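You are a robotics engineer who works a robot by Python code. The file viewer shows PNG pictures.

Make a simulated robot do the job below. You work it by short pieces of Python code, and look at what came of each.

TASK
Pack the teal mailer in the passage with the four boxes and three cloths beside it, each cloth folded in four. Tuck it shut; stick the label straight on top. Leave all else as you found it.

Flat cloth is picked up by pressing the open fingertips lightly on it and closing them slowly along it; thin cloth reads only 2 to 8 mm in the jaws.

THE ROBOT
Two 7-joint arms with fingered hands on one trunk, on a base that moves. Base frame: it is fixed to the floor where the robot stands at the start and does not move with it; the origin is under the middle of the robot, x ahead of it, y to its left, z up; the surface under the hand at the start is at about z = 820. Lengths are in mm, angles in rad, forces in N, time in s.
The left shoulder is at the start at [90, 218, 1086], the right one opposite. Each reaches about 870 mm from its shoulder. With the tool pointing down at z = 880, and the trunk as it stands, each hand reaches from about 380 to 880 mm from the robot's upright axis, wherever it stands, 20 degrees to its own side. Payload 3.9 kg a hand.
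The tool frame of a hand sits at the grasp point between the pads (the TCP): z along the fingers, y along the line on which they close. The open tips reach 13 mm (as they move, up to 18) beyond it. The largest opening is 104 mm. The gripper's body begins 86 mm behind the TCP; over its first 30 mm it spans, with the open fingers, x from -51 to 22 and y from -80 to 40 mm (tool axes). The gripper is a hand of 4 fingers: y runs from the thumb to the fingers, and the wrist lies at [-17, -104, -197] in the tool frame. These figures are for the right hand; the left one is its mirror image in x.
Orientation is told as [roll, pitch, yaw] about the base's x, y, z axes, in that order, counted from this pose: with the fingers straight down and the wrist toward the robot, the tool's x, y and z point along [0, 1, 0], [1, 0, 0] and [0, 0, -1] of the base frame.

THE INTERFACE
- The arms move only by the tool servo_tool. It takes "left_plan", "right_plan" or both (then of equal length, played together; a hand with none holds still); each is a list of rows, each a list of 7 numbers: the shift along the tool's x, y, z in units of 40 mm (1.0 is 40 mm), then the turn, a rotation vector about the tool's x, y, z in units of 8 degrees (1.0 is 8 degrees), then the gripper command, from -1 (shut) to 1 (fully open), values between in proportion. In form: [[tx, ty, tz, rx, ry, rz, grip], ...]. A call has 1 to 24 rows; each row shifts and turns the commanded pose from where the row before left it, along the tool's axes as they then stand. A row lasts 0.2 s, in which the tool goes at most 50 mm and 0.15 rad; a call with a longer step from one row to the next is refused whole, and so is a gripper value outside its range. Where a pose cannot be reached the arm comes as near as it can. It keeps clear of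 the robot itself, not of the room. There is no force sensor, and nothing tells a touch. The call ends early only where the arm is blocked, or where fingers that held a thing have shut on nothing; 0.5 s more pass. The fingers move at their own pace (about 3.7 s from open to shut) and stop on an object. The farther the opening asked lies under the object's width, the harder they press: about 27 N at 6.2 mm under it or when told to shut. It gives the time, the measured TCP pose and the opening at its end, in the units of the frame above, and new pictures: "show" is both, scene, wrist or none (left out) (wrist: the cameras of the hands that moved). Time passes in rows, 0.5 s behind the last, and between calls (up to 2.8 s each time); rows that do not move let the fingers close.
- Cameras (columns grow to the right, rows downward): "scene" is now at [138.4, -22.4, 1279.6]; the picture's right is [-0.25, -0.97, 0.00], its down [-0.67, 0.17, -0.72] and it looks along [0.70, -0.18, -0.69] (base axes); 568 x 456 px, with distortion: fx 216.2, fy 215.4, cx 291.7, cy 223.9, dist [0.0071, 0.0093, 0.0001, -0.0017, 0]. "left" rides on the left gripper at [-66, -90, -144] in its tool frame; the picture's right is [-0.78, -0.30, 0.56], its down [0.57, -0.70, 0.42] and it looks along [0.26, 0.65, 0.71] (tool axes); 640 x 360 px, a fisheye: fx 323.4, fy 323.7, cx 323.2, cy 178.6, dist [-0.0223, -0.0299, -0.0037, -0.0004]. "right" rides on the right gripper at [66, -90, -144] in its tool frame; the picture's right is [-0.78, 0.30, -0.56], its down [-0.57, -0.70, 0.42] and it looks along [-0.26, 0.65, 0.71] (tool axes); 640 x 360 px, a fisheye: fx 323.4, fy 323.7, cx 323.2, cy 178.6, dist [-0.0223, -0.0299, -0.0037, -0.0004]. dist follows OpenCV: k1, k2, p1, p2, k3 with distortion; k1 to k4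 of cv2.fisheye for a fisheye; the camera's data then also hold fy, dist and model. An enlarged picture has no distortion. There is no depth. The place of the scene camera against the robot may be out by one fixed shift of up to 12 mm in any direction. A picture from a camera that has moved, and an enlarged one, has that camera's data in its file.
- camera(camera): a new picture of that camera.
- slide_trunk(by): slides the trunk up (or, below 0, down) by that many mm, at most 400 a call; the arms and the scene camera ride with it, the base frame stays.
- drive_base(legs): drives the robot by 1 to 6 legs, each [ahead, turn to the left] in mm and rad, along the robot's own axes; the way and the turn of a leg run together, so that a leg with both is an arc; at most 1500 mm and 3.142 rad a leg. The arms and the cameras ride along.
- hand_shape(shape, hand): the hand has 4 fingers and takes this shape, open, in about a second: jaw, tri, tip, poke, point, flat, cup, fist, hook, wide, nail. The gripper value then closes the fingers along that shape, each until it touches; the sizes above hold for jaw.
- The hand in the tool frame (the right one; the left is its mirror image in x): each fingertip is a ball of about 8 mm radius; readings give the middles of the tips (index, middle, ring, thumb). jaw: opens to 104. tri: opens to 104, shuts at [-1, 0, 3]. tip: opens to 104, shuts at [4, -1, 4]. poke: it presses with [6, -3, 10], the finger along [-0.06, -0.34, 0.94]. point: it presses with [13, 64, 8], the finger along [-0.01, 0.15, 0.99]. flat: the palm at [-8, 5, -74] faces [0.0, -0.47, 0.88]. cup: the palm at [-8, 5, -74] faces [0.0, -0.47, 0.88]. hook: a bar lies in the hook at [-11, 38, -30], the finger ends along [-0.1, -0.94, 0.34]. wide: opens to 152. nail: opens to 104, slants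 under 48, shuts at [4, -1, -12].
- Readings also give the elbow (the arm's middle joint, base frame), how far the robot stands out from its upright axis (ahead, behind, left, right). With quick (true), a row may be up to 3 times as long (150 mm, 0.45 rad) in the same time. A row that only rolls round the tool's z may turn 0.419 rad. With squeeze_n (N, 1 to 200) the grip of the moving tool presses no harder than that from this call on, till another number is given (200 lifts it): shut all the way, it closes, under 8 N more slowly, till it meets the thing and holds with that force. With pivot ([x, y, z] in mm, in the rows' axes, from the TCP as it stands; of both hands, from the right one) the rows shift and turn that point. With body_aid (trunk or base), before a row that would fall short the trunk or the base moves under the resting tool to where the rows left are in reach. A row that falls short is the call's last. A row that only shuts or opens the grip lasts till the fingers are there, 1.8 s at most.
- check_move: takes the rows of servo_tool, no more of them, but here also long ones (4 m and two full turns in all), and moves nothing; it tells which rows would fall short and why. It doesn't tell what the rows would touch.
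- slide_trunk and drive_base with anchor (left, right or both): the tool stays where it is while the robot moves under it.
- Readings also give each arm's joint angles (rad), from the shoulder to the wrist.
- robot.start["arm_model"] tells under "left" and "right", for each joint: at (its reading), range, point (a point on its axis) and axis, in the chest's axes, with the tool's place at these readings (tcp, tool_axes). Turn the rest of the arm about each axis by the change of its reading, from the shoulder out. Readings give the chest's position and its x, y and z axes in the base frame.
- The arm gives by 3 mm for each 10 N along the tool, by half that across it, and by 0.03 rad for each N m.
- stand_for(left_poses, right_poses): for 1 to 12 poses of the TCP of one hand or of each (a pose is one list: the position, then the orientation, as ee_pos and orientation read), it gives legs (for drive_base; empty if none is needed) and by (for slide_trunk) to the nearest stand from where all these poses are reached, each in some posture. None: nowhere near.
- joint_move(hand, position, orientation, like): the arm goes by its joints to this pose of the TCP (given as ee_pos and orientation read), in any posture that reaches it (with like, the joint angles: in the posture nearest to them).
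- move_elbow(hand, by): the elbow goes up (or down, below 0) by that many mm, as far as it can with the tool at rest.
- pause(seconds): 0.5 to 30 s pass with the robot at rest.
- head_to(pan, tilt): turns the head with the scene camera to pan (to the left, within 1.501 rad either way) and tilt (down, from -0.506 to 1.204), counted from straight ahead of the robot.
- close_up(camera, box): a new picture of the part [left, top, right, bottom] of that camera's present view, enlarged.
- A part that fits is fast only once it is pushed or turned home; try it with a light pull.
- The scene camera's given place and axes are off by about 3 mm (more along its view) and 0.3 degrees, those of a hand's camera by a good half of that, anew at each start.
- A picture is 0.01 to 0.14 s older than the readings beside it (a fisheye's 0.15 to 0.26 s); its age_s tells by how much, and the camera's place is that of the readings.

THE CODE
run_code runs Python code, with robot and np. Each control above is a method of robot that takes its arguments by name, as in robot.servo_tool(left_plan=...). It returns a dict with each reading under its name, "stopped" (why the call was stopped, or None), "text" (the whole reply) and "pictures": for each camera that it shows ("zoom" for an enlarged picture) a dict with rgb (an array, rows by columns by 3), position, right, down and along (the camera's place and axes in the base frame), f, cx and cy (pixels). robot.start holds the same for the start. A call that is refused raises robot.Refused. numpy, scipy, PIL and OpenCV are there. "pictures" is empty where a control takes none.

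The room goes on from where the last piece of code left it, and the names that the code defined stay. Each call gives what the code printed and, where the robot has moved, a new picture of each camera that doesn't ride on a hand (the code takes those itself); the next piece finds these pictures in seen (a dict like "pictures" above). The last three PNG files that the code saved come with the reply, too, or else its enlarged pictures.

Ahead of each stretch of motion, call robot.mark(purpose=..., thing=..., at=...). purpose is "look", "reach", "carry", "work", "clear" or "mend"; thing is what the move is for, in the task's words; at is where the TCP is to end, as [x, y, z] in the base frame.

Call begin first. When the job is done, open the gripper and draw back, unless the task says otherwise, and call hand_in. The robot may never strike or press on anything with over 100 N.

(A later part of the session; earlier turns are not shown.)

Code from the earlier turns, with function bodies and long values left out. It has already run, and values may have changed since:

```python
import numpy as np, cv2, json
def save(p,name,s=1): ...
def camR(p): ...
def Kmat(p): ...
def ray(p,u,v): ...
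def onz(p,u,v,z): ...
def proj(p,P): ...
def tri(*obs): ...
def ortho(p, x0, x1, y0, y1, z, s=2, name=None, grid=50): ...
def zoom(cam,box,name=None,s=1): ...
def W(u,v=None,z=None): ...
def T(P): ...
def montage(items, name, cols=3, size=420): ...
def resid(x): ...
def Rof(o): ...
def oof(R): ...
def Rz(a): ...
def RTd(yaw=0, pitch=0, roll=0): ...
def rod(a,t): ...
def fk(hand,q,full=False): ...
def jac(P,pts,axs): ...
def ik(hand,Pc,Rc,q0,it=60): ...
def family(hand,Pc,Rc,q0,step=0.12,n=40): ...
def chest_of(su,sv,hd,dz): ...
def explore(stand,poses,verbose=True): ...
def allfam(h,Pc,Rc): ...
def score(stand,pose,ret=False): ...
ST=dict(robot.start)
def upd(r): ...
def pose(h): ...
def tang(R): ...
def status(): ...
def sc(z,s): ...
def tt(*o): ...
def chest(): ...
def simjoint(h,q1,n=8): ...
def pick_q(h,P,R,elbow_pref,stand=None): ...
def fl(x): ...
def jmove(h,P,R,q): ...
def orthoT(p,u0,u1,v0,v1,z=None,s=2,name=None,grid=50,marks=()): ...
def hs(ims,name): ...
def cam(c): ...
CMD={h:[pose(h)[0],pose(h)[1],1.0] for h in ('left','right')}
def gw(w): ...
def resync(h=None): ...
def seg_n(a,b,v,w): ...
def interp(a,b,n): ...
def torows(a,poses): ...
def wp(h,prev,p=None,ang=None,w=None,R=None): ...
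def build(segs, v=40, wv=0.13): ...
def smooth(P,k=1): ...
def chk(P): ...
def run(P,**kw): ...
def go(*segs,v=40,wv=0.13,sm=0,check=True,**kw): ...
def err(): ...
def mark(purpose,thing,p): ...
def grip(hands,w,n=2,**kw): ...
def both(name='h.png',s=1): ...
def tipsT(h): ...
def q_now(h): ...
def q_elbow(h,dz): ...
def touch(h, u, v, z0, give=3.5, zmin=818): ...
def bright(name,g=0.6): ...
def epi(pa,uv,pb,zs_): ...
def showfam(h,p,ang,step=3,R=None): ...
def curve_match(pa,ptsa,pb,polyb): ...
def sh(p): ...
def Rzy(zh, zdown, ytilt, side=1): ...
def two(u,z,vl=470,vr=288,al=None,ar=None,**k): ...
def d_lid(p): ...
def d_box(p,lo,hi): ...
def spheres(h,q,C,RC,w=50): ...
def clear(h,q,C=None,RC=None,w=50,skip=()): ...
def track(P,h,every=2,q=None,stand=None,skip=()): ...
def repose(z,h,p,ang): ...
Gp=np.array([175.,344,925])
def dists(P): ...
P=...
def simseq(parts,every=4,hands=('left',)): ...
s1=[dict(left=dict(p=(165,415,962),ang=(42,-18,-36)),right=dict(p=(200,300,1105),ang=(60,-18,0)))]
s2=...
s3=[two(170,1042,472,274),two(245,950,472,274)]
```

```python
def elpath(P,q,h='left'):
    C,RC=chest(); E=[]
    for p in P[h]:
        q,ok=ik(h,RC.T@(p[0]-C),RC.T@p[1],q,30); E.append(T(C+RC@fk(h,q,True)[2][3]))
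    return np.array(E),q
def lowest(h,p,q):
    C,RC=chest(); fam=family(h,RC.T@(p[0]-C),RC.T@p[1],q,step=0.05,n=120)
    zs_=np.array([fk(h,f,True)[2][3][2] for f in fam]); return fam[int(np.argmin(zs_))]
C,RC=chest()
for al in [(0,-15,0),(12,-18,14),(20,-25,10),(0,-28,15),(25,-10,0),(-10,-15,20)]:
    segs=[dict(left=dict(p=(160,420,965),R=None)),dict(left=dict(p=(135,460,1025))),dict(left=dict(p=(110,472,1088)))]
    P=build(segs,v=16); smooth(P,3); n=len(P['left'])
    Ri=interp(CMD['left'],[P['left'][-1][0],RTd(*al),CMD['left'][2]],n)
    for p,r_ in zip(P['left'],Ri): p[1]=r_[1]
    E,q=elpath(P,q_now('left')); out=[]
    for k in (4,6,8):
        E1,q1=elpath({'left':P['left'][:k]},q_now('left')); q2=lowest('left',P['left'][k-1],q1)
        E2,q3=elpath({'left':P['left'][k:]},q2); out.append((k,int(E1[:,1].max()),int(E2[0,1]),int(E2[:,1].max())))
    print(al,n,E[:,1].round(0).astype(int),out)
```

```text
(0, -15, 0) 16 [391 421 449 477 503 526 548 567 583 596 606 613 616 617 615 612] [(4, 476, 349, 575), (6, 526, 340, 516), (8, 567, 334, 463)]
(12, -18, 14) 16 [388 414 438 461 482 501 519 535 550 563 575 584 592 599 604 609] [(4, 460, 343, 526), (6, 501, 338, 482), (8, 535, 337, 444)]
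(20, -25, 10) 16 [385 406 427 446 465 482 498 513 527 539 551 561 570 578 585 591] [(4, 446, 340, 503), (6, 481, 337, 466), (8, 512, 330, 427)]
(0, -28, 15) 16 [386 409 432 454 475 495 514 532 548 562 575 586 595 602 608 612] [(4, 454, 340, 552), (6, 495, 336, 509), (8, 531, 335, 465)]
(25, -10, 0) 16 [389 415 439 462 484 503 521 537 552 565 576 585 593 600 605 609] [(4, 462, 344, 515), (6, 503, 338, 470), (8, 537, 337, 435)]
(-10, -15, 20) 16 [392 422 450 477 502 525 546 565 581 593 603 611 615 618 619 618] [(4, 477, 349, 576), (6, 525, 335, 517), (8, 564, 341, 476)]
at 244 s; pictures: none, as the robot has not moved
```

```python
al=(15,-22,12)
segs=[dict(left=dict(p=(160,420,965))),dict(left=dict(p=(135,460,1025))),dict(left=dict(p=(110,472,1090)))]
P=build(segs,v=16); smooth(P,3); n=len(P['left'])
Ri=interp(CMD['left'],[P['left'][-1][0],RTd(*al),CMD['left'][2]],n)
for p,r_ in zip(P['left'],Ri): p[1]=r_[1]
P['right']=interp(CMD['right'],[W(110,278,1098),RTd(75,-12,0),CMD['right'][2]],n)
print(dists(P)); track(P,'right',5)
P1={h:P[h][:6] for h in P}; P2={h:P[h][6:] for h in P}
print(chk(P1))
```

```text
[200. 195. 191. 189. 188. 187. 186. 184. 184. 184. 185. 186. 186. 188.
 190. 194.]
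r 0  tcp [ 210  318 1124] wr [ 133  172 1274] el [  54 -133 1122] m 0.45 j 4 q4 2.1 (105, 'finger', 'lid')
r 5  tcp [ 177  305 1116] wr [ 118  158 1273] el [  50 -151 1122] m 0.36 j 4 q4 2.2 (111, 'finger', 'lid')
r 10  tcp [ 143  291 1107] wr [ 104  145 1271] el [  46 -168 1124] m 0.27 j 4 q4 2.2 (125, 'finger', 'lid')
r 15  tcp [ 110  278 1098] wr [  89  135 1269] el [  43 -182 1126] m 0.19 j 4 q4 2.3 (147, 'finger', 'lid')
worst (105, 'finger', 'lid', 0)
every row is in reach
at 245 s; pictures: scene
```

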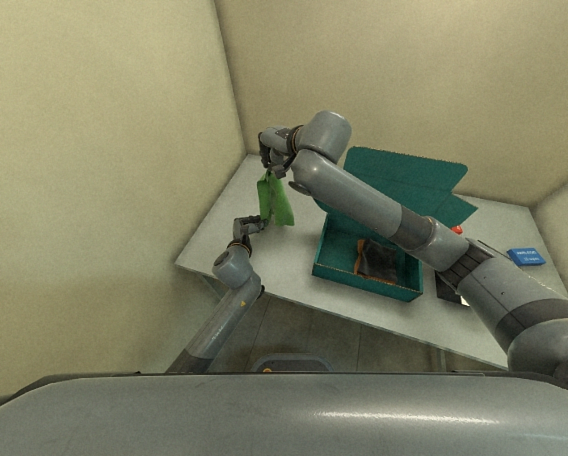

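```python
mark('work','green cloth',(110,472,1090))
run(P1); print('elbow',T(np.array(ST['r']['left']['elbow'])) if False else '')
status()
ql=lowest('left',CMD['left'],q_now('left')); C,RC=chest()
dz=fk('left',ql,True)[2][3][2]-fk('left',q_now('left'),True)[2][3][2]; print('dz',dz)
upd(robot.move_elbow(hand='left',by=float(min(dz,-10)))); status()
E,_=elpath(P2,q_now('left')); print(E[:,1].round(0))
c=chk(P2); print(c)
if E[:,1].max()<515 and c=='every row is in reach':
    run(P2); status(); err()
both('h.png'); z=zoom('scene',[170,130,330,290],'z.png',1)
```

```text
elbow 
t 247.5 stopped None
left T [158.7 417.6 967.1] ypr [ 54.4  -9.1 -41.2] grip 0.0 jaw elbow [-362.  493. 1062.] q [-0.09  0.69 -0.59  2.08 -0.35 -0.88  1.9 ]
right T [ 175.9  305.7 1114.7] ypr [ 62.5 -16.8  -0.3] grip 0.0 tri elbow [  50. -150. 1122.] q [ 0.68  0.58 -0.79  2.15  0.56 -1.17  0.52]
base [-316.   91.] 16.9 chest z 1297.5 out [570.0, 240.0, 470.0, 410.0]
dz -51.85002976865928
t 249.0 stopped None
left T [158.8 418.  967.1] ypr [ 54.3  -9.1 -41.3] grip 0.0 jaw elbow [-368.  375. 1015.] q [-0.22  0.25 -0.38  2.08 -0.32 -0.83  1.39]
right T [ 176.4  305.1 1114.5] ypr [ 62.5 -16.8  -0.3] grip 0.0 tri elbow [  50. -151. 1122.] q [ 0.69  0.58 -0.79  2.15  0.56 -1.17  0.52]
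base [-316.   91.] 16.9 chest z 1296.4 out [570.0, 240.0, 350.0, 410.0]
[393. 412. 430. 447. 463. 478. 491. 504. 517. 528.]
every row is in reach
at 250 s; pictures: scene, h.png, z.png
```

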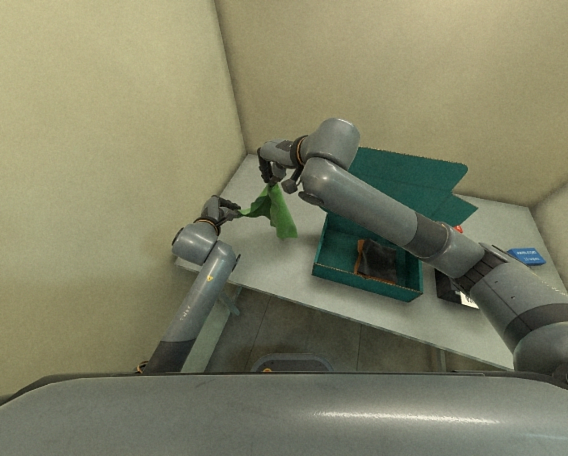

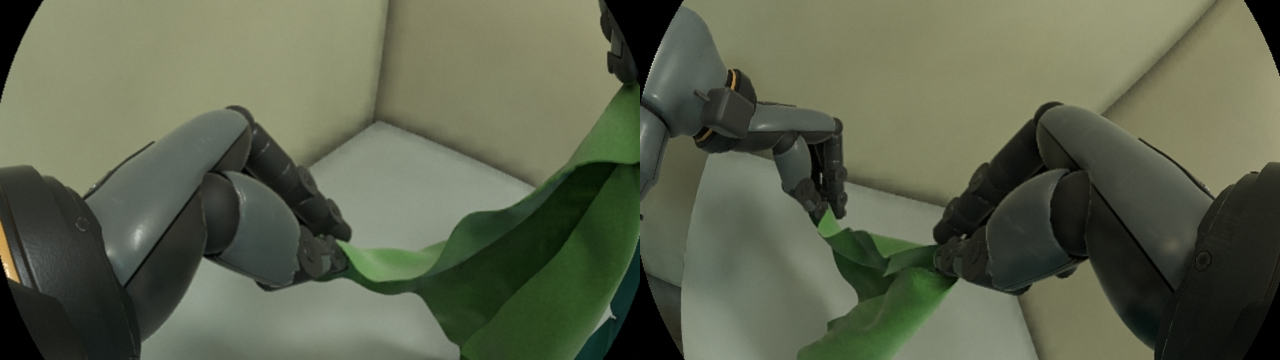

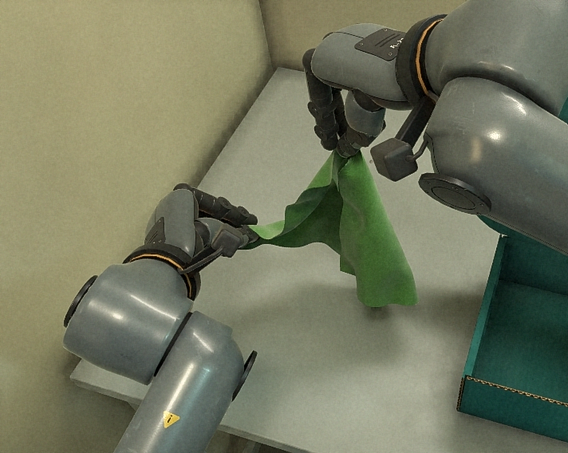

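```python
def stretch(al,pl,pr_,ar=(75,-12,0)):
    segs=[dict(left=dict(p=(140,452,1025))),dict(left=dict(p=pl))]
    P=build(segs,v=16); smooth(P,3); n=len(P['left'])
    Ri=interp(CMD['left'],[P['left'][-1][0],RTd(*al),CMD['left'][2]],n)
    for p,r_ in zip(P['left'],Ri): p[1]=r_[1]
    P['right']=interp(CMD['right'],[W(*pr_),RTd(*ar),CMD['right'][2]],n); return P
for al in [(15,-22,12),(20,-25,15),(25,-28,12),(20,-25,22)]:
    P=stretch(al,(120,464,1088),(120,268,1096)); E,_=elpath(P,q_now('left')); print(al,E[-1].round(0),dists(P))
```

```text
(15, -22, 12) [-324.  523. 1080.] [183. 181. 181. 181. 182. 184. 185. 188. 191. 196.]
(20, -25, 15) [-313.  500. 1061.] [183. 181. 181. 181. 182. 184. 185. 188. 191. 196.]
(25, -28, 12) [-317.  483. 1050.] [183. 181. 181. 181. 182. 184. 185. 188. 191. 196.]
(20, -25, 22) [-296.  492. 1056.] [183. 181. 181. 181. 182. 184. 185. 188. 191. 196.]
at 250 s; pictures: none, as the robot has not moved
```

```python
P=stretch((22,-26,14),(120,464,1088),(120,268,1096)); c=chk(P); print(c)
mark('work','green cloth',(120,464,1088))
run(P); status(); err()
both('h.png'); z=zoom('scene',[160,140,330,310],'z.png',2)
```

```text
every row is in reach
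t 252.3 stopped None
left T [ 119.8  463.7 1087.7] ypr [ 22.2 -25.9  13.8] grip 0.0 jaw elbow [-313.  492. 1056.] q [ 0.06  0.62 -0.51  2.35 -0.37 -1.44  0.79]
right T [ 118.9  269.  1095.5] ypr [ 74.7 -11.9  -0.1] grip 0.0 tri elbow [  40. -190. 1127.] q [ 0.62  0.71 -0.77  2.32  0.78 -1.18  0.35]
base [-316.   91.] 16.9 chest z 1296.6 out [550.0, 240.0, 460.0, 450.0]
left meas-cmd [-0.2 -0.3 -0.3] rot [-0.2   0.03  0.1 ] w 0.0 tips [[-6.9, 3.8, 3.5], [10.3, 2.1, 4.1], [29.4, 1.0, 0.2], [1.3, -9.4, 2.7]]
right meas-cmd [-1.1  1.  -0.5] rot [-0.11 -0.09 -0.3 ] w 0.0 tips [[7.2, 4.5, 5.3], [-11.9, 2.4, 3.3], [-29.0, -4.3, -64.7], [-0.1, -9.1, 4.3]]
at 253 s; pictures: scene, h.png, z.png
```

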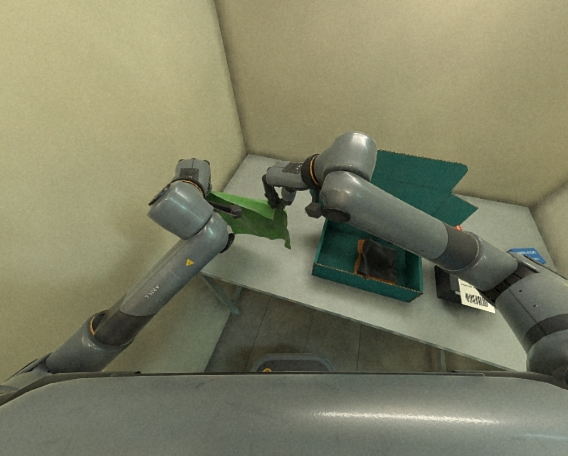

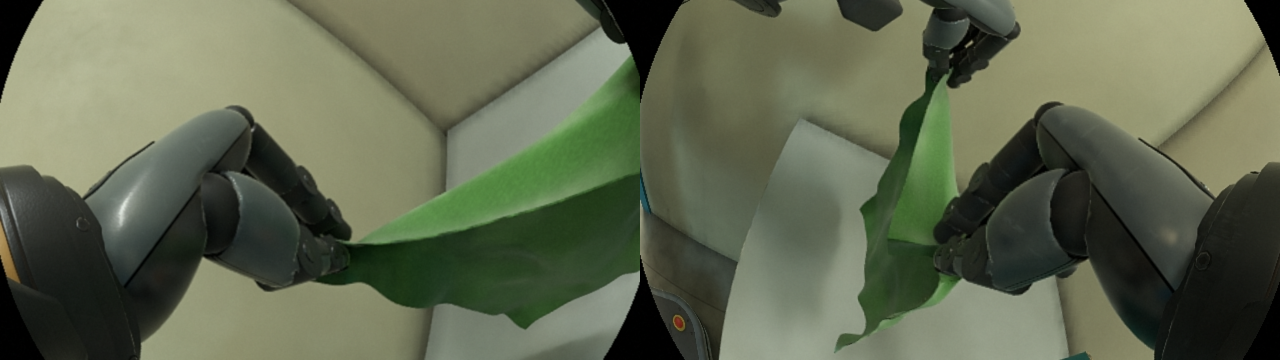

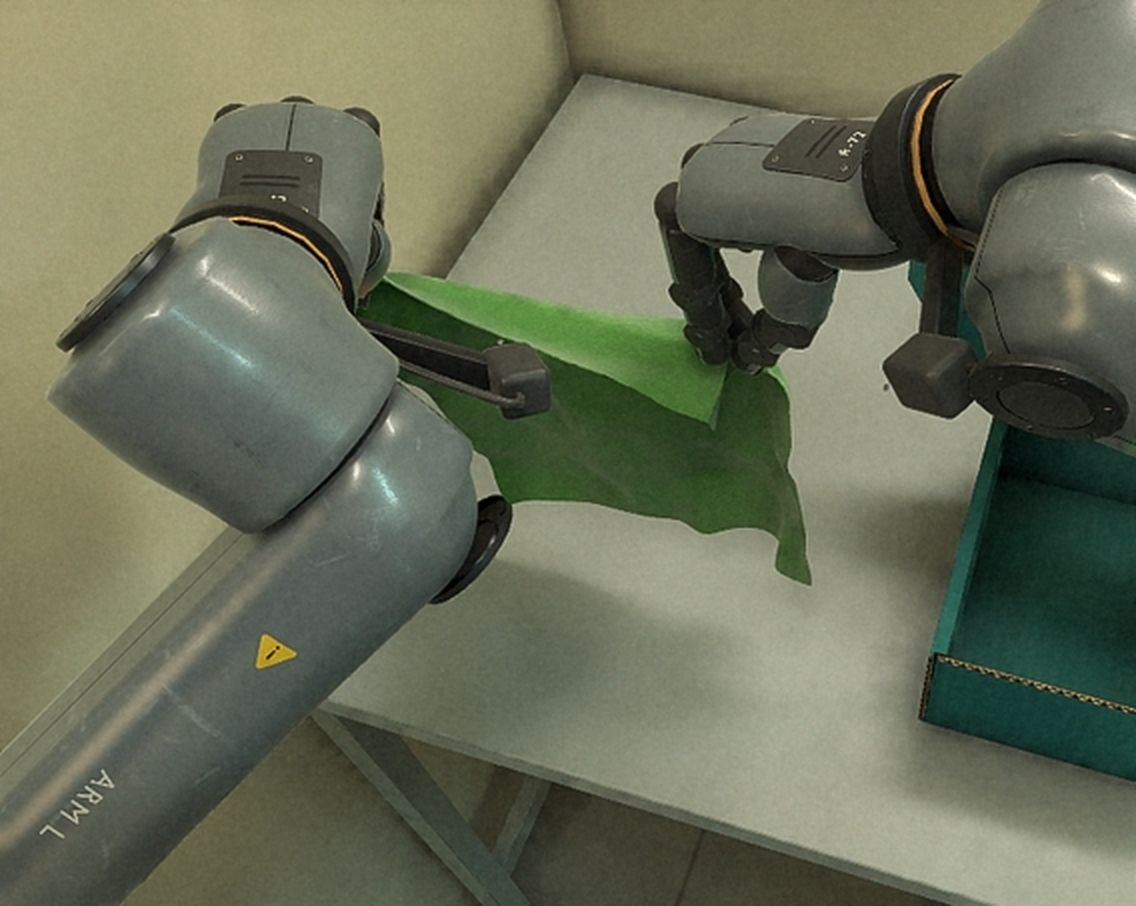

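```python
MM=montage([('scene',258,222,45),('left',540,250,100),('right',255,275,85)],'m.png',3,560)
```

```text
at 253 s; pictures: m.png
```

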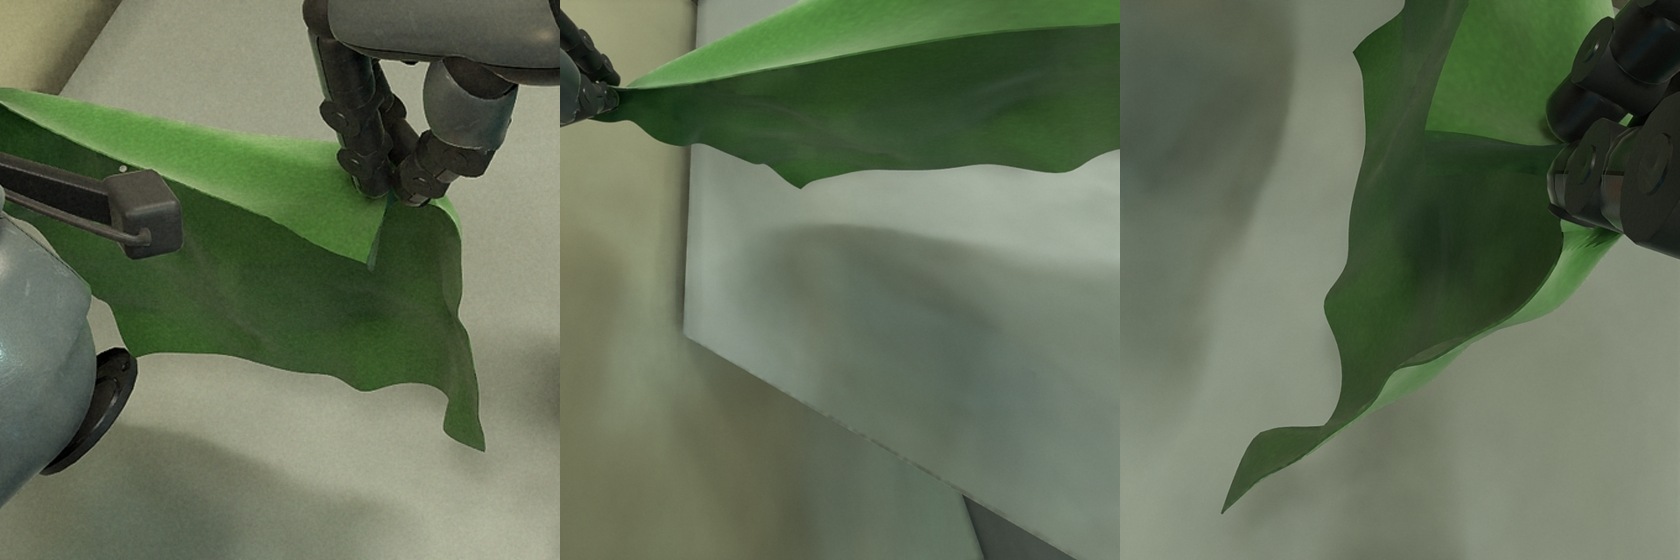

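```python
S_,L_,R_=sh(MM[0]),MM[1],MM[2]
print('B',tt((S_,485,451),(R_,1222,514)))
print('C',tt((L_,801,189),(R_,1353,51)))
print('own',tt((S_,370,269),(R_,1423,131)))
curve_match(R_,[(1363,130),(1352,220),(1325,308),(1341,380),(1325,425),(1260,433)],S_,[(135,357),(210,353),(270,368),(335,376),(370,391),(415,383),(447,398),(443,430),(485,451)])
```

```text
B (array([108.6, 229.1, 908. ]), [1.4, 1.4])
C (array([127.9, 438.9, 866.5]), [1.5, 1.5])
own (array([  84.7,  268.7, 1072.6]), [0.2, 0.2])
(1363, 130) [132. 381. 890.] [0.1, 0.1]
(1352, 220) [136. 338. 890.] [0.1, 0.1]
(1325, 308) [127. 294. 906.] [0.0, 0.0]
(1341, 380) [142. 274. 896.] [0.0, 0.0]
(1325, 425) [143. 262. 885.] [0.1, 0.1]
(1260, 433) [114. 251. 906.] [0.0, 0.0]
at 253 s; pictures: none, as the robot has not moved
```

```python
def tw(uL,zL,uR,zR,al=None,ar=None,vl=464,vr=270,**k):
    d=dict(left=dict(p=(uL,vl,zL)),right=dict(p=(uR,vr,zR)),**k)
    if al is not None: d['left']['ang']=al
    if ar is not None: d['right']['ang']=ar
    return d
segs=[tw(72,1056,72,1035,v=15),tw(152,1016,152,995,al=(15,-20,12),ar=(70,-12,0),v=20),tw(232,925,232,904,al=(10,-10,10),ar=(65,-8,0),v=20)]
P=build(segs); smooth(P,1); print(dists(P)); track(P,'left',3); track(P,'right',3); print(chk(P))
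```

```text
[196. 195. 195. 195. 195. 195. 195. 195. 195. 195. 195. 195. 195. 195.
 195. 195. 195. 195.]
l 0  tcp [ 112  464 1083] wr [ -43  368 1212] el [-325  492 1056] m 0.15 j 4 q4 2.4 (48, 'upper', 'wallL')
l 3  tcp [  88  464 1067] wr [ -67  368 1196] el [-359  490 1059] m 0.11 j 4 q4 2.4 (50, 'upper', 'wallL')
l 6  tcp [  88  464 1048] wr [ -67  374 1181] el [-369  490 1062] m 0.13 j 4 q4 2.4 (50, 'upper', 'wallL')
l 9  tcp [ 136  464 1024] wr [ -18  392 1169] el [-329  497 1060] m 0.28 j 4 q4 2.2 (43, 'upper', 'wallL')
l 12  tcp [175 464 990] wr [  27  405 1146] el [-296  498 1060] m 0.45 j 4 q4 2.1 (42, 'upper', 'wallL')
l 15  tcp [209 464 951] wr [  70  416 1119] el [-263  495 1062] m 0.64 j 4 q4 1.9 (45, 'upper', 'wallL')
l 17  tcp [232 464 925] wr [ 100  423 1100] el [-239  491 1064] m 0.78 j 4 q4 1.7 (49, 'upper', 'wallL')
worst (41, 'upper', 'wallL', 10)
r 0  tcp [ 112  268 1086] wr [  91  126 1256] el [  34 -193 1122] m 0.18 j 4 q4 2.3 (140, 'finger', 'lid')
r 3  tcp [  88  269 1055] wr [  67  127 1226] el [  16 -199 1105] m 0.16 j 4 q4 2.4 (145, 'upper', 'mailerR')
r 6  tcp [  88  270 1027] wr [  65  128 1197] el [   4 -202 1096] m 0.2 j 4 q4 2.3 (142, 'upper', 'mailerR')
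r 9  tcp [ 136  270 1003] wr [ 105  129 1174] el [   7 -198 1097] m 0.34 j 4 q4 2.2 (108, 'palm', 'lid')
r 12  tcp [175 270 969] wr [ 140  134 1142] el [  11 -189 1096] m 0.49 j 4 q4 2.0 (70, 'palm', 'lid')
r 15  tcp [209 270 930] wr [ 171  140 1107] el [  16 -174 1094] m 0.67 j 4 q4 1.8 (39, 'palm', 'lid')
r 17  tcp [232 270 904] wr [ 192  144 1084] el [  20 -161 1093] m 0.79 j 4 q4 1.7 (20, 'palm', 'lid')
worst (20, 'palm', 'lid', 17)
every row is in reach
at 253 s; pictures: scene
```

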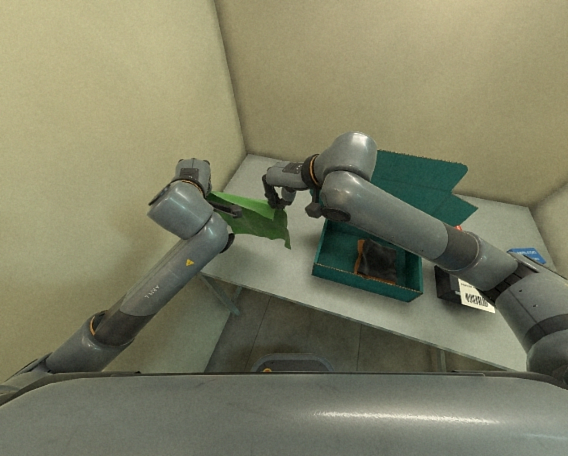

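```python
segs=[tw(66,1056,66,1035,v=15),tw(146,1016,146,995,al=(15,-20,12),ar=(68,-12,0),v=20),tw(226,925,226,904,al=(10,-10,10),ar=(60,-12,0),v=20)]
P=build(segs); smooth(P,1); track(P,'right',30); c=chk(P); print(c)
mark('work','green cloth',(226,464,925))
if c=='every row is in reach': run(P)
status(); err()
both('h.png'); z=zoom('scene',[190,150,330,290],'z.png',2)
```

```text
r 0  tcp [ 111  268 1086] wr [  90  126 1256] el [  34 -193 1121] m 0.18 j 4 q4 2.3 (141, 'finger', 'lid')
r 17  tcp [226 270 904] wr [ 169  138 1075] el [  -3 -167 1076] m 0.76 j 4 q4 1.8 (26, 'palm', 'lid')
worst (26, 'palm', 'lid', 17)
every row is in reach
t 257.3 stopped None
left T [226.5 462.9 924.7] ypr [ 9.8 -9.9  9.6] grip 0.0 jaw elbow [-245.  492. 1064.] q [ 0.29  0.57 -0.6   1.75  0.02 -1.06  0.67]
right T [225.1 270.8 903. ] ypr [ 60.1 -11.9   0. ] grip 0.0 tri elbow [  -3. -167. 1076.] q [ 0.46  0.54 -0.91  1.76  0.43 -0.76  0.35]
base [-316.   91.] 16.9 chest z 1296.9 out [660.0, 240.0, 440.0, 420.0]
left meas-cmd [ 0.5 -1.1 -0.3] rot [-0.43  0.01 -0.27] w 0.0 tips [[-6.9, 4.0, 5.1], [11.8, 1.9, 4.9], [29.4, 1.0, 0.2], [1.2, -8.5, 4.2]]
right meas-cmd [-0.9  0.8 -1. ] rot [-0.07  0.04  0.11] w 0.0 tips [[7.2, 4.5, 5.3], [-11.9, 2.4, 3.3], [-29.0, -4.3, -64.7], [-0.1, -9.1, 4.3]]
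at 257 s; pictures: scene, h.png, z.png
```

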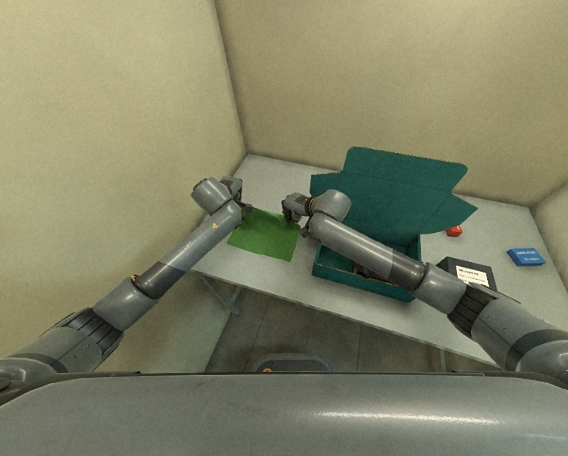

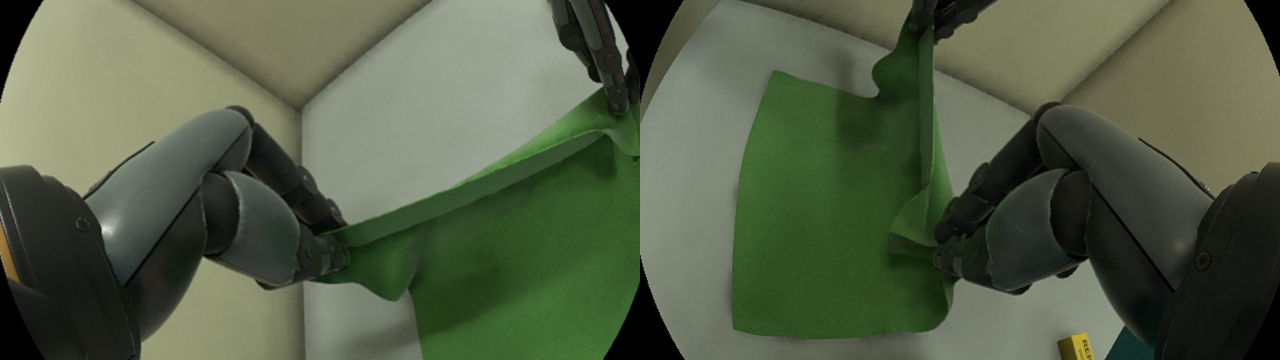

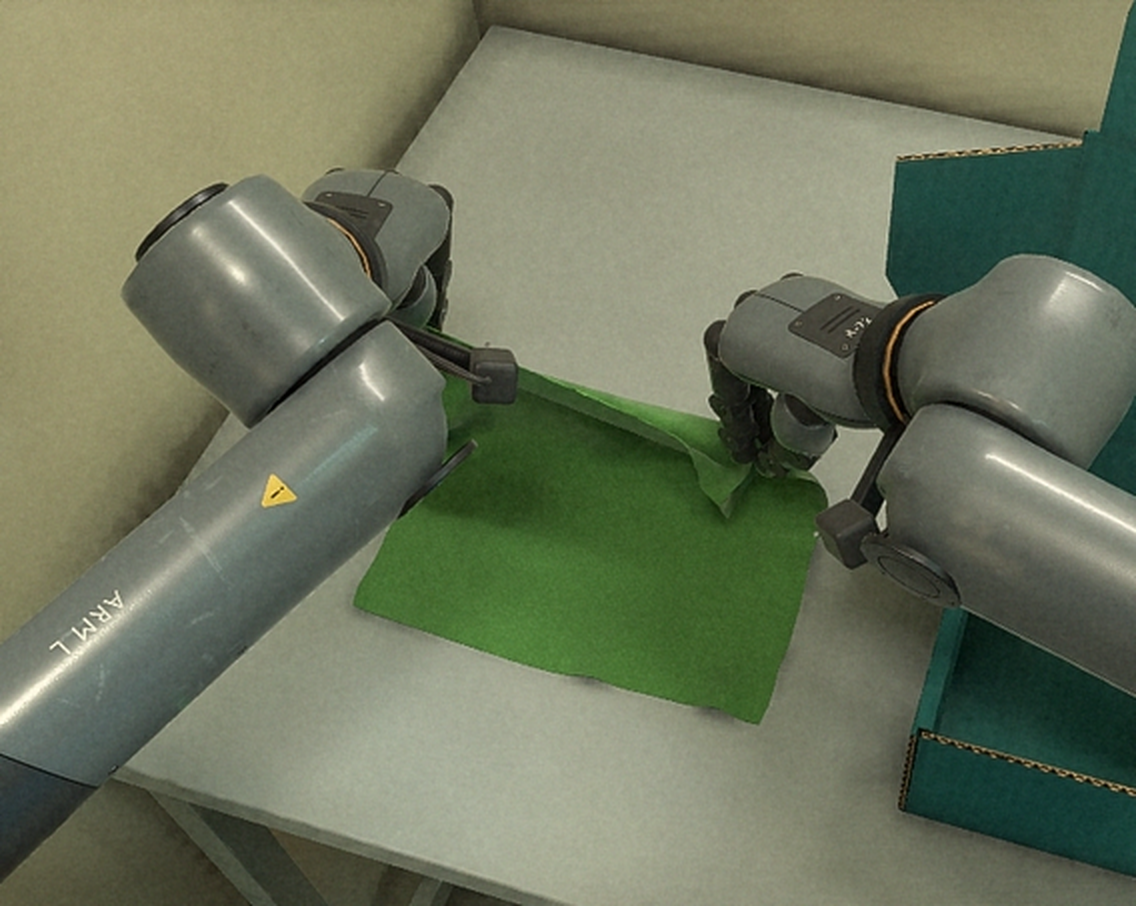

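```python
pr=cam('right'); zS=sh(sc(z,2))
print('C scene',T(onz(zS,354,605,821)).round(0),'B scene',T(onz(zS,760,724,821)).round(0))
print('C right',T(onz(pr,134,71,821)).round(0),'B right',T(onz(pr,93,329,821)).round(0))
print(tt((zS,354,605),(pr,134,71)),tt((zS,760,724),(pr,93,329)))
print('own',tt((zS,727,520),(pr,249,232)),tt((zS,727,520),(pr,247,248)))
print('fold L',T(onz(pr,234,97,823)).round(0),'fold R',T(onz(pr,290,330,825)).round(0))
MM=montage([('scene',285,222,18),('right',285,240,60),('left',345,250,50)],'m.png',3,520)
```

```text
C scene [112. 469. 821.] B scene [109. 235. 821.]
C right [109. 475. 821.] B right [106. 234. 821.]
(array([109. , 465.8, 827.8]), [0.2, 0.2]) (array([105.9, 233.3, 826.7]), [0.5, 0.5])
own (array([180.3, 273.3, 897.3]), [2.8, 2.8]) (array([196.8, 279.8, 867.8]), [1.0, 1.0])
fold L [226. 482. 823.] fold R [247. 236. 825.]
at 257 s; pictures: m.png
```

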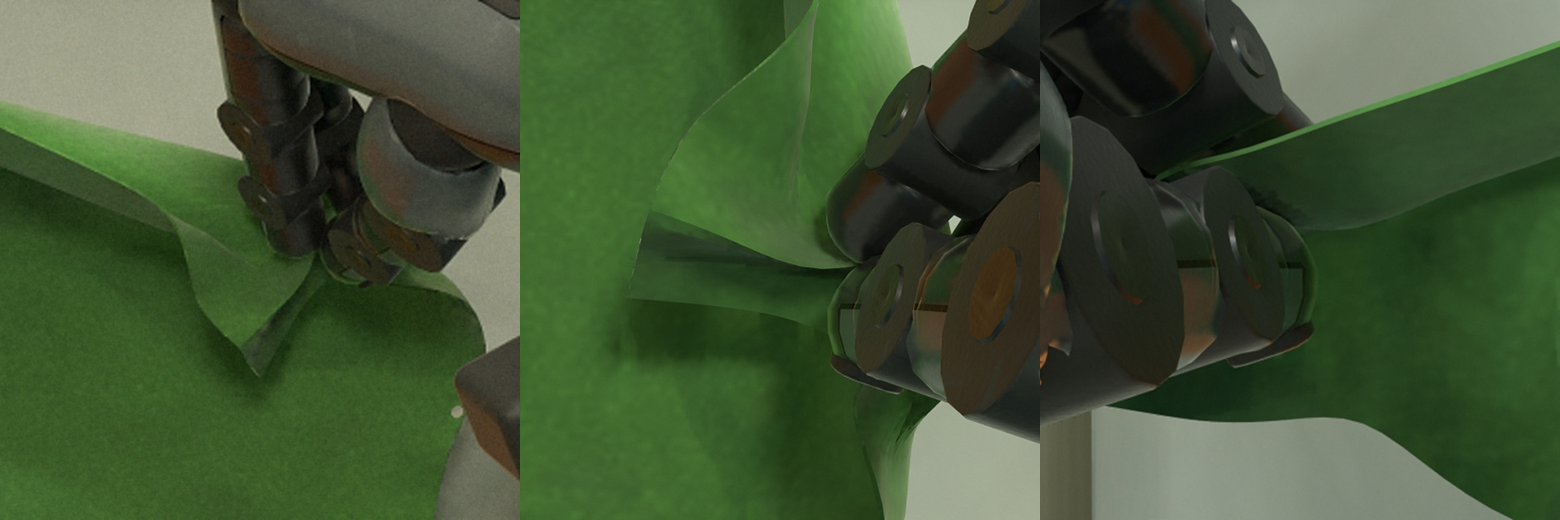

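```python
segs=[tw(168,898,182,888,al=(5,-18,8),ar=(72,-10,0),vl=446,vr=252,v=18),
      tw(136,866,157,868,al=(2,-24,5),ar=(84,-8,0),vl=436,vr=242,v=15),
      tw(125,840,148,843,al=(0,-26,3),ar=(86,-8,0),vl=454,vr=262,v=10)]
P=build(segs); smooth(P,1); print(dists(P)); track(P,'left',4); track(P,'right',3); c=chk(P); print(c)
```

```text
[195. 195. 195. 195. 195. 195. 195. 195. 195. 194. 194. 193.]
l 0  tcp [212 459 918] wr [  72  422 1089] el [-267  492 1059] m 0.71 j 4 q4 1.8 (48, 'upper', 'wallL')
l 4  tcp [160 443 890] wr [  -3  423 1041] el [-344  483 1052] m 0.62 j 4 q4 1.9 (57, 'upper', 'wallL')
l 8  tcp [133 440 860] wr [-44 437 996] el [-384  463 1049] m 0.68 j 4 q4 1.8 (77, 'upper', 'wallL')
l 11  tcp [125 454 840] wr [-56 460 972] el [-392  462 1051] m 0.75 j 4 q4 1.8 (64, 'flange', 'table')
worst (48, 'upper', 'wallL', 0)
r 0  tcp [215 266 900] wr [ 166  132 1072] el [  -1 -176 1080] m 0.73 j 4 q4 1.8 (33, 'palm', 'lid')
r 3  tcp [183 252 888] wr [ 157  117 1063] el [   5 -198 1095] m 0.66 j 4 q4 1.9 (42, 'thumb', 'mailerL')
r 6  tcp [163 244 873] wr [ 159  111 1052] el [  19 -206 1112] m 0.65 j 4 q4 1.9 (28, 'thumb', 'mailerL')
r 9  tcp [152 252 856] wr [ 158  120 1036] el [  23 -196 1111] m 0.7 j 4 q4 1.8 (25, 'thumb', 'mailerL')
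r 11  tcp [148 262 843] wr [ 155  130 1023] el [  24 -185 1106] m 0.74 j 4 q4 1.8 (26, 'flange', 'mailerL')
worst (25, 'thumb', 'mailerL', 7)
every row is in reach
at 257 s; pictures: scene
```

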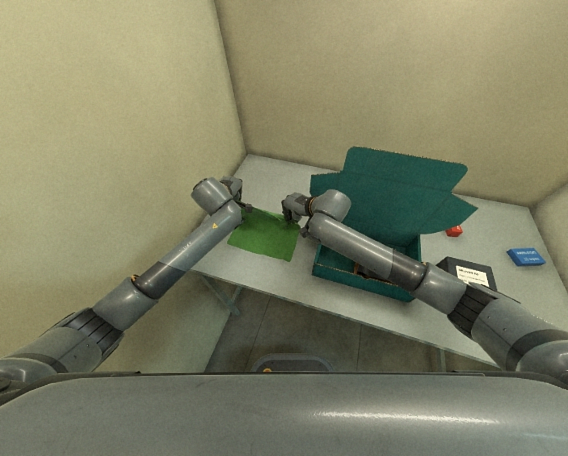

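```python
mark('work','green cloth',(125,454,840))
run(P); status(); err()
both('h.png'); z=zoom('scene',[200,180,320,290],'z.png',2)
```

```text
t 260.2 stopped None
left T [124.8 453.  839.9] ypr [  0.1 -25.9   2.9] grip 0.0 jaw elbow [-392.  460. 1050.] q [-0.22  0.59 -0.48  1.76 -0.35 -0.28  0.8 ]
right T [147.3 262.4 842.6] ypr [85.9 -7.9 -0.1] grip 0.0 tri elbow [  21. -185. 1103.] q [ 0.56  0.66 -1.13  1.77  0.89 -0.63 -0.14]
base [-316.   91.] 16.9 chest z 1296.8 out [560.0, 240.0, 450.0, 440.0]
left meas-cmd [-0.2 -1.  -0.1] rot [-0.07  0.1   0.09] w 0.0 tips [[-7.5, 4.8, 3.3], [11.8, 1.9, 4.9], [29.1, 0.7, -0.5], [1.2, -8.5, 4.2]]
right meas-cmd [-0.7  0.4 -0.4] rot [-0.1  -0.11 -0.12] w 0.0 tips [[7.2, 4.5, 5.3], [-11.9, 2.4, 3.3], [-29.0, -4.3, -64.7], [-0.1, -9.1, 4.3]]
at 260 s; pictures: scene, h.png, z.png
```

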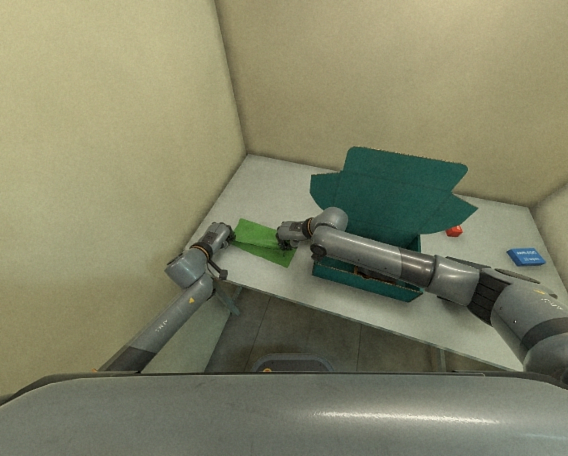

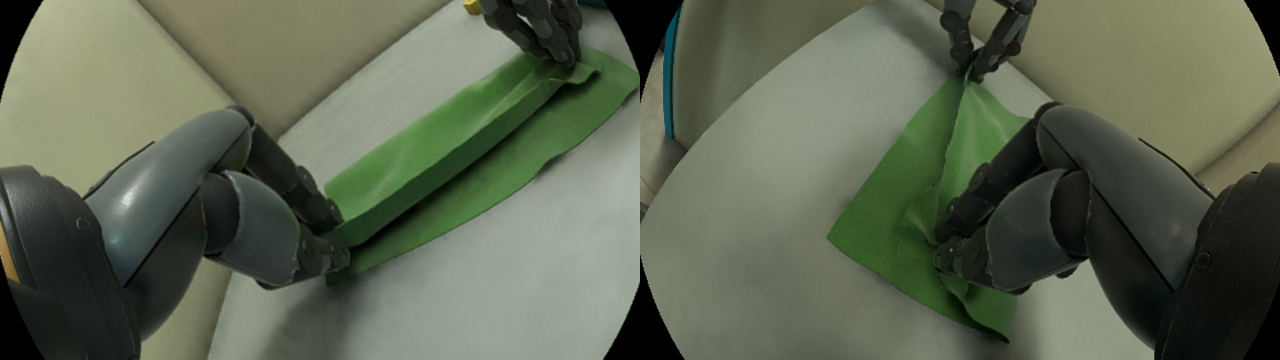

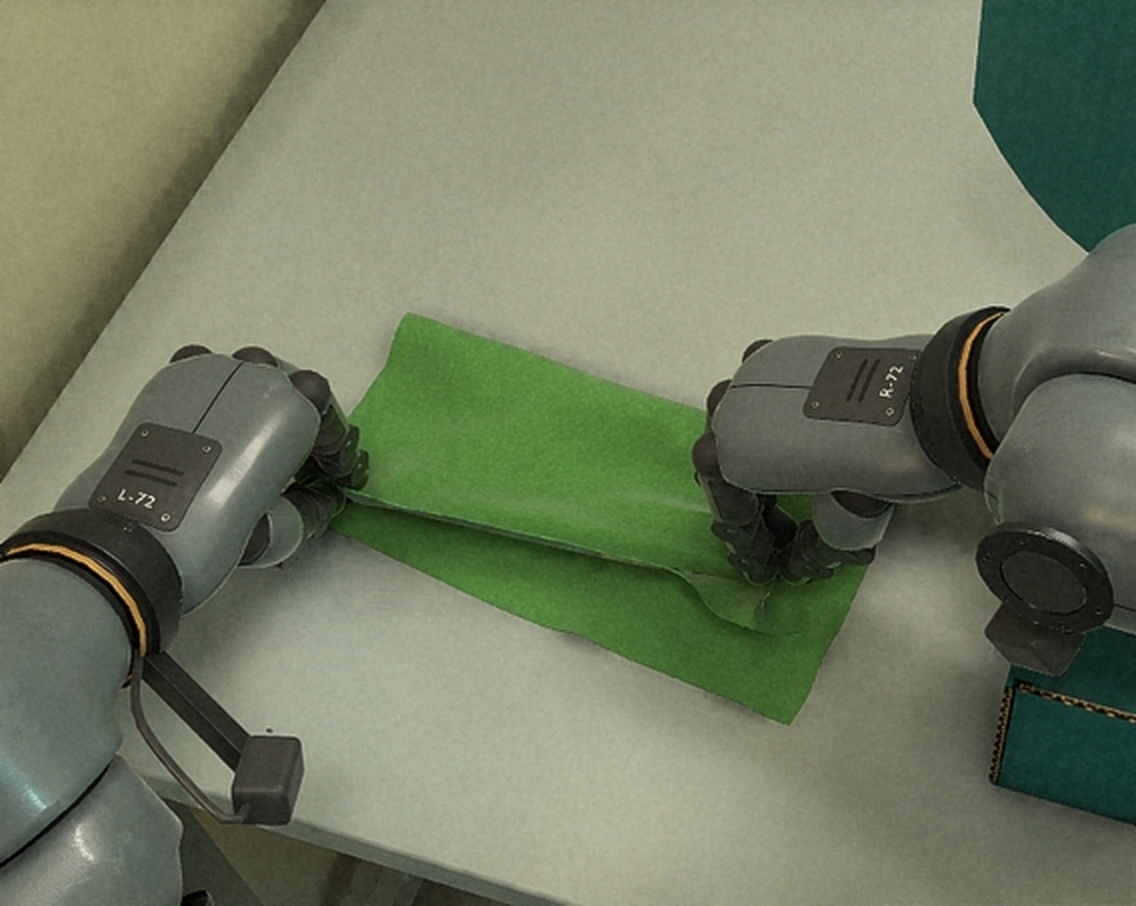

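```python
pr=cam('right'); pl=cam('left'); zS=sh(sc(z,2))
print('B',tt((zS,790,725),(pr,187,237)),T(onz(zS,790,725,824)).round(0),T(onz(pr,187,237,824)).round(0))
print('C',T(onz(pl,326,286,824)).round(0))
print('foldL',T(onz(zS,406,313,832)).round(0),tt((zS,406,313),(pl,324,187)),'foldR',T(onz(pr,368,343,826)).round(0))
print('own',T(onz(zS,797,633,828)).round(0))
MM=montage([('scene',282,245,16),('right',270,260,85),('left',580,75,60)],'m.png',3,540)
orthoT(zS,40,300,180,520,z=825,s=3,name='o.png');
```

```text
B (array([ 83.1, 235.9, 822.8]), [0.9, 0.9]) [ 83. 236. 824.] [ 82. 235. 824.]
C [113. 468. 824.]
foldL [223. 466. 832.] (array([227.1, 468.2, 825.9]), [0.9, 0.9]) foldR [204. 222. 826.]
own [121. 245. 828.]
at 260 s; pictures: m.png, o.png
```

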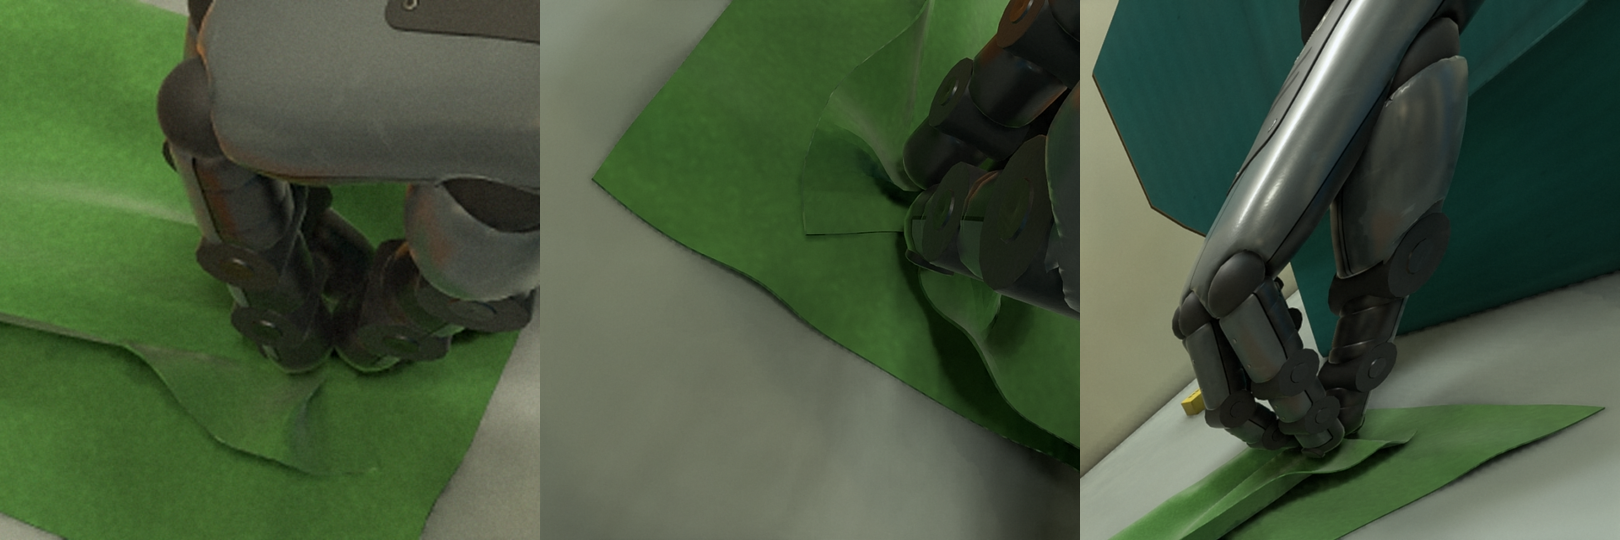

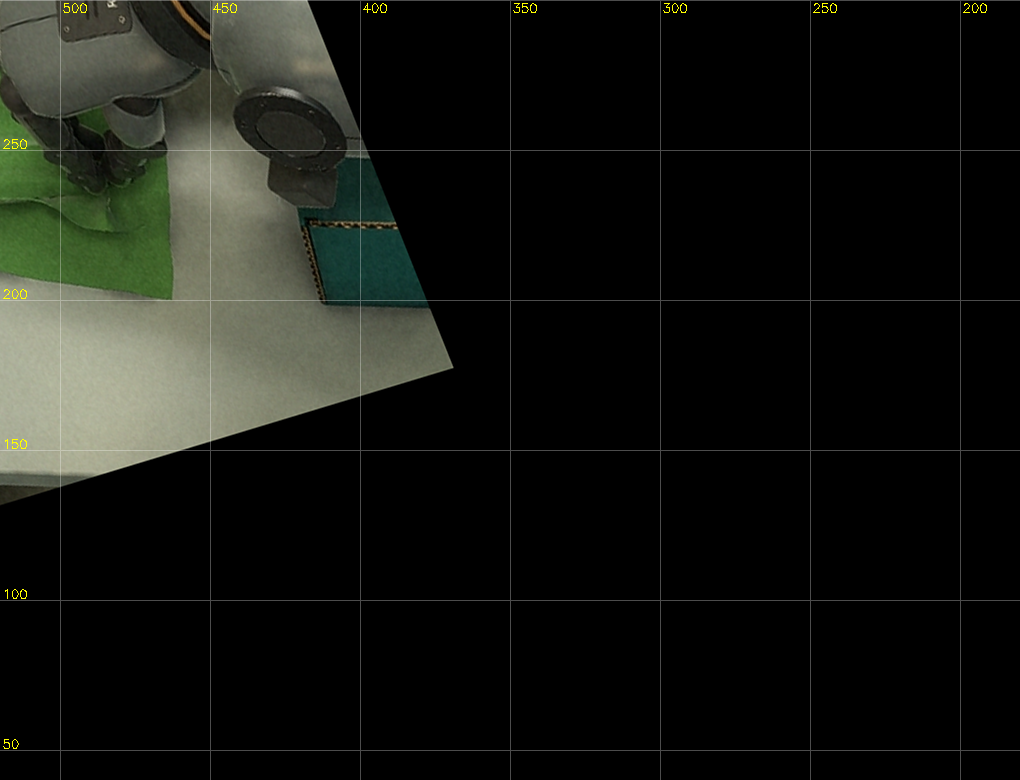

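```python
mark('work','green cloth',(114,260,842))
go(dict(left=dict(p=(127,452,830)),right=dict(p=(145,261,852)),n=2),dict(right=dict(p=(126,259,851),ang=(84,-8,0)),left={},n=3),dict(right=dict(p=(114,260,843),ang=(82,-8,0)),n=2),v=10)
status(); err()
z=zoom('scene',[200,180,320,290],'z.png',2); both('h.png')
```

```text
t 262.8 stopped None
left T [126.6 451.7 834.2] ypr [  0.  -26.    3.1] grip 0.0 jaw elbow [-389.  455. 1046.] q [-0.21  0.56 -0.48  1.74 -0.36 -0.27  0.79]
right T [113.2 259.9 841.7] ypr [81.9 -8.   0. ] grip 0.0 tri elbow [  -8. -195. 1082.] q [ 0.44  0.65 -1.1   1.86  0.65 -0.67  0.03]
base [-316.   91.] 16.9 chest z 1296.8 out [560.0, 240.0, 440.0, 440.0]
left meas-cmd [-0.4 -0.3  4.2] rot [ 0.08 -0.01  0.05] w 0.0 tips [[-7.5, 4.8, 3.3], [11.8, 1.9, 4.9], [29.1, 0.7, -0.5], [1.0, -8.4, 3.2]]
right meas-cmd [-0.8 -0.1 -1.3] rot [ 0.02 -0.   -0.12] w 0.0 tips [[6.5, 1.8, 4.5], [-11.3, 2.5, 3.6], [-29.0, -4.3, -64.7], [-0.2, -7.5, 3.0]]
at 263 s; pictures: scene, z.png, h.png
```

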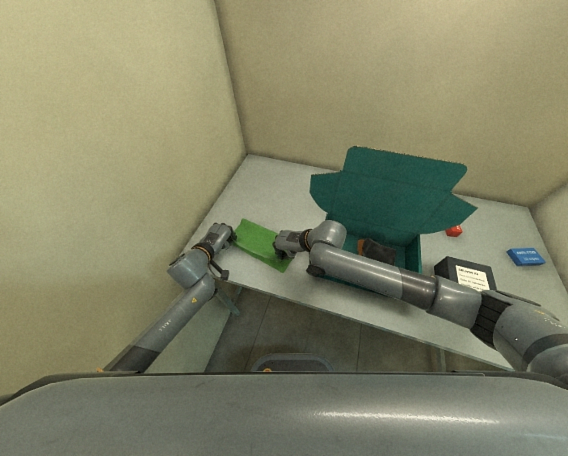

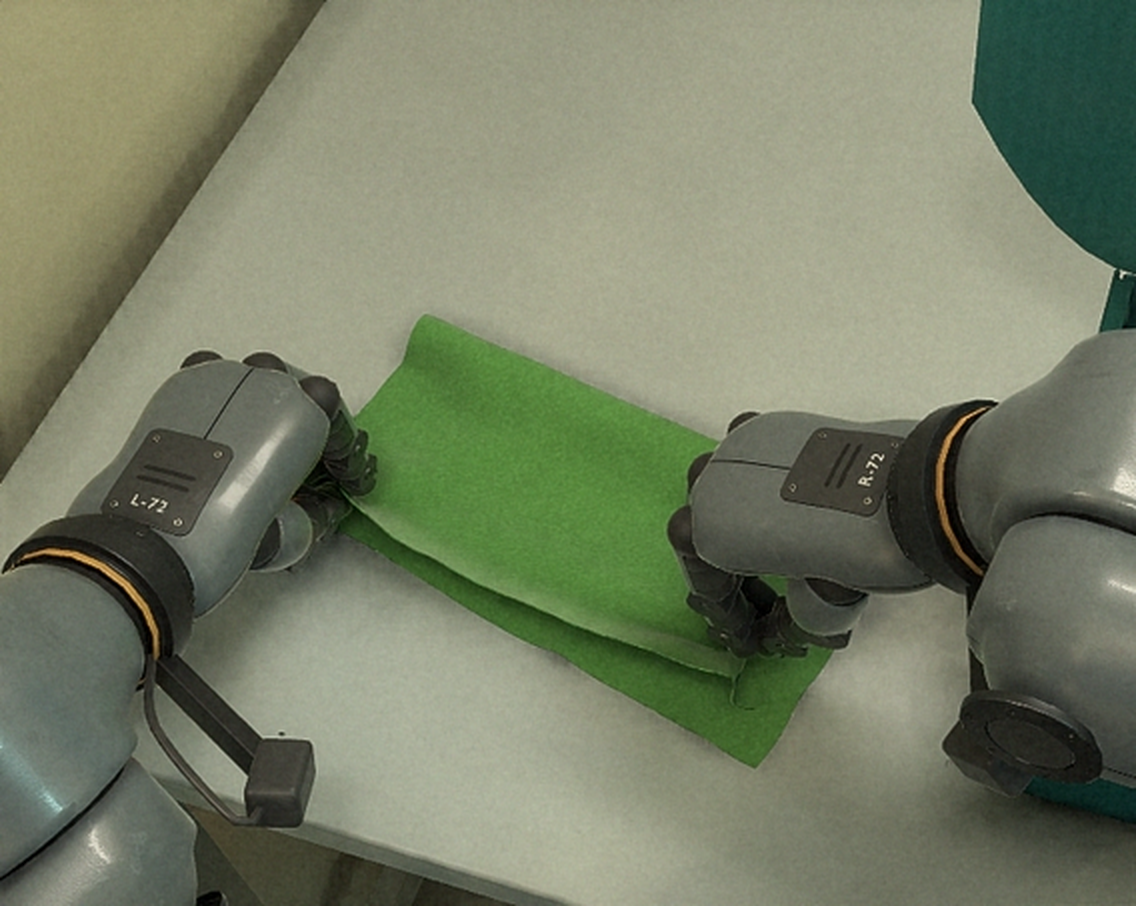

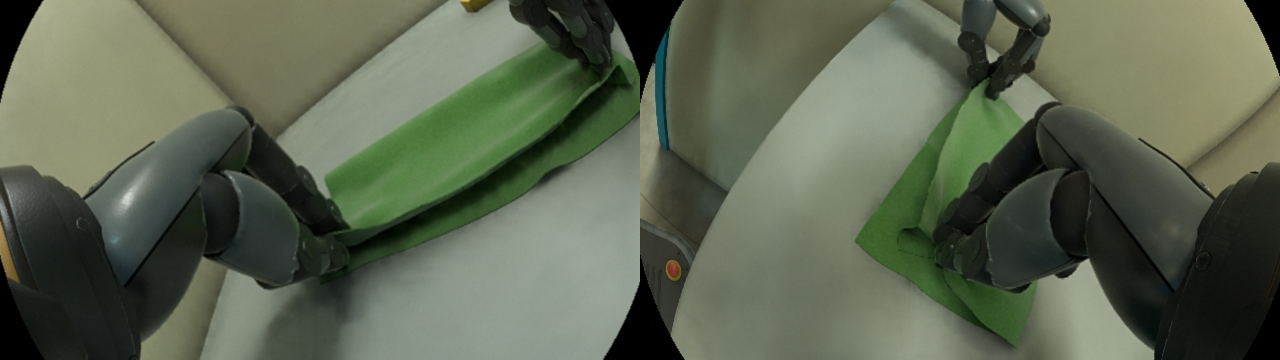

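```python
pr=cam('right'); pl=cam('left'); zS=sh(sc(z,2))
print('B',tt((zS,756,768),(pr,215,241)))
print('C',T(onz(pl,319,283,824)).round(0))
print('foldL',tt((zS,424,314),(pl,324,177)),'foldR',T(onz(pr,377,347,826)).round(0))
print('own',T(onz(zS,757,707,827)).round(0))
MM=montage([('scene',278,252,16),('right',280,260,75),('left',590,85,50)],'m.png',3,540)
```

```text
B (array([ 62. , 243.5, 821.4]), [0.8, 0.8])
C [113. 467. 824.]
foldL (array([227.6, 459.4, 827.8]), [0.6, 0.6]) foldR [174. 214. 826.]
own [ 85. 251. 827.]
at 263 s; pictures: m.png
```

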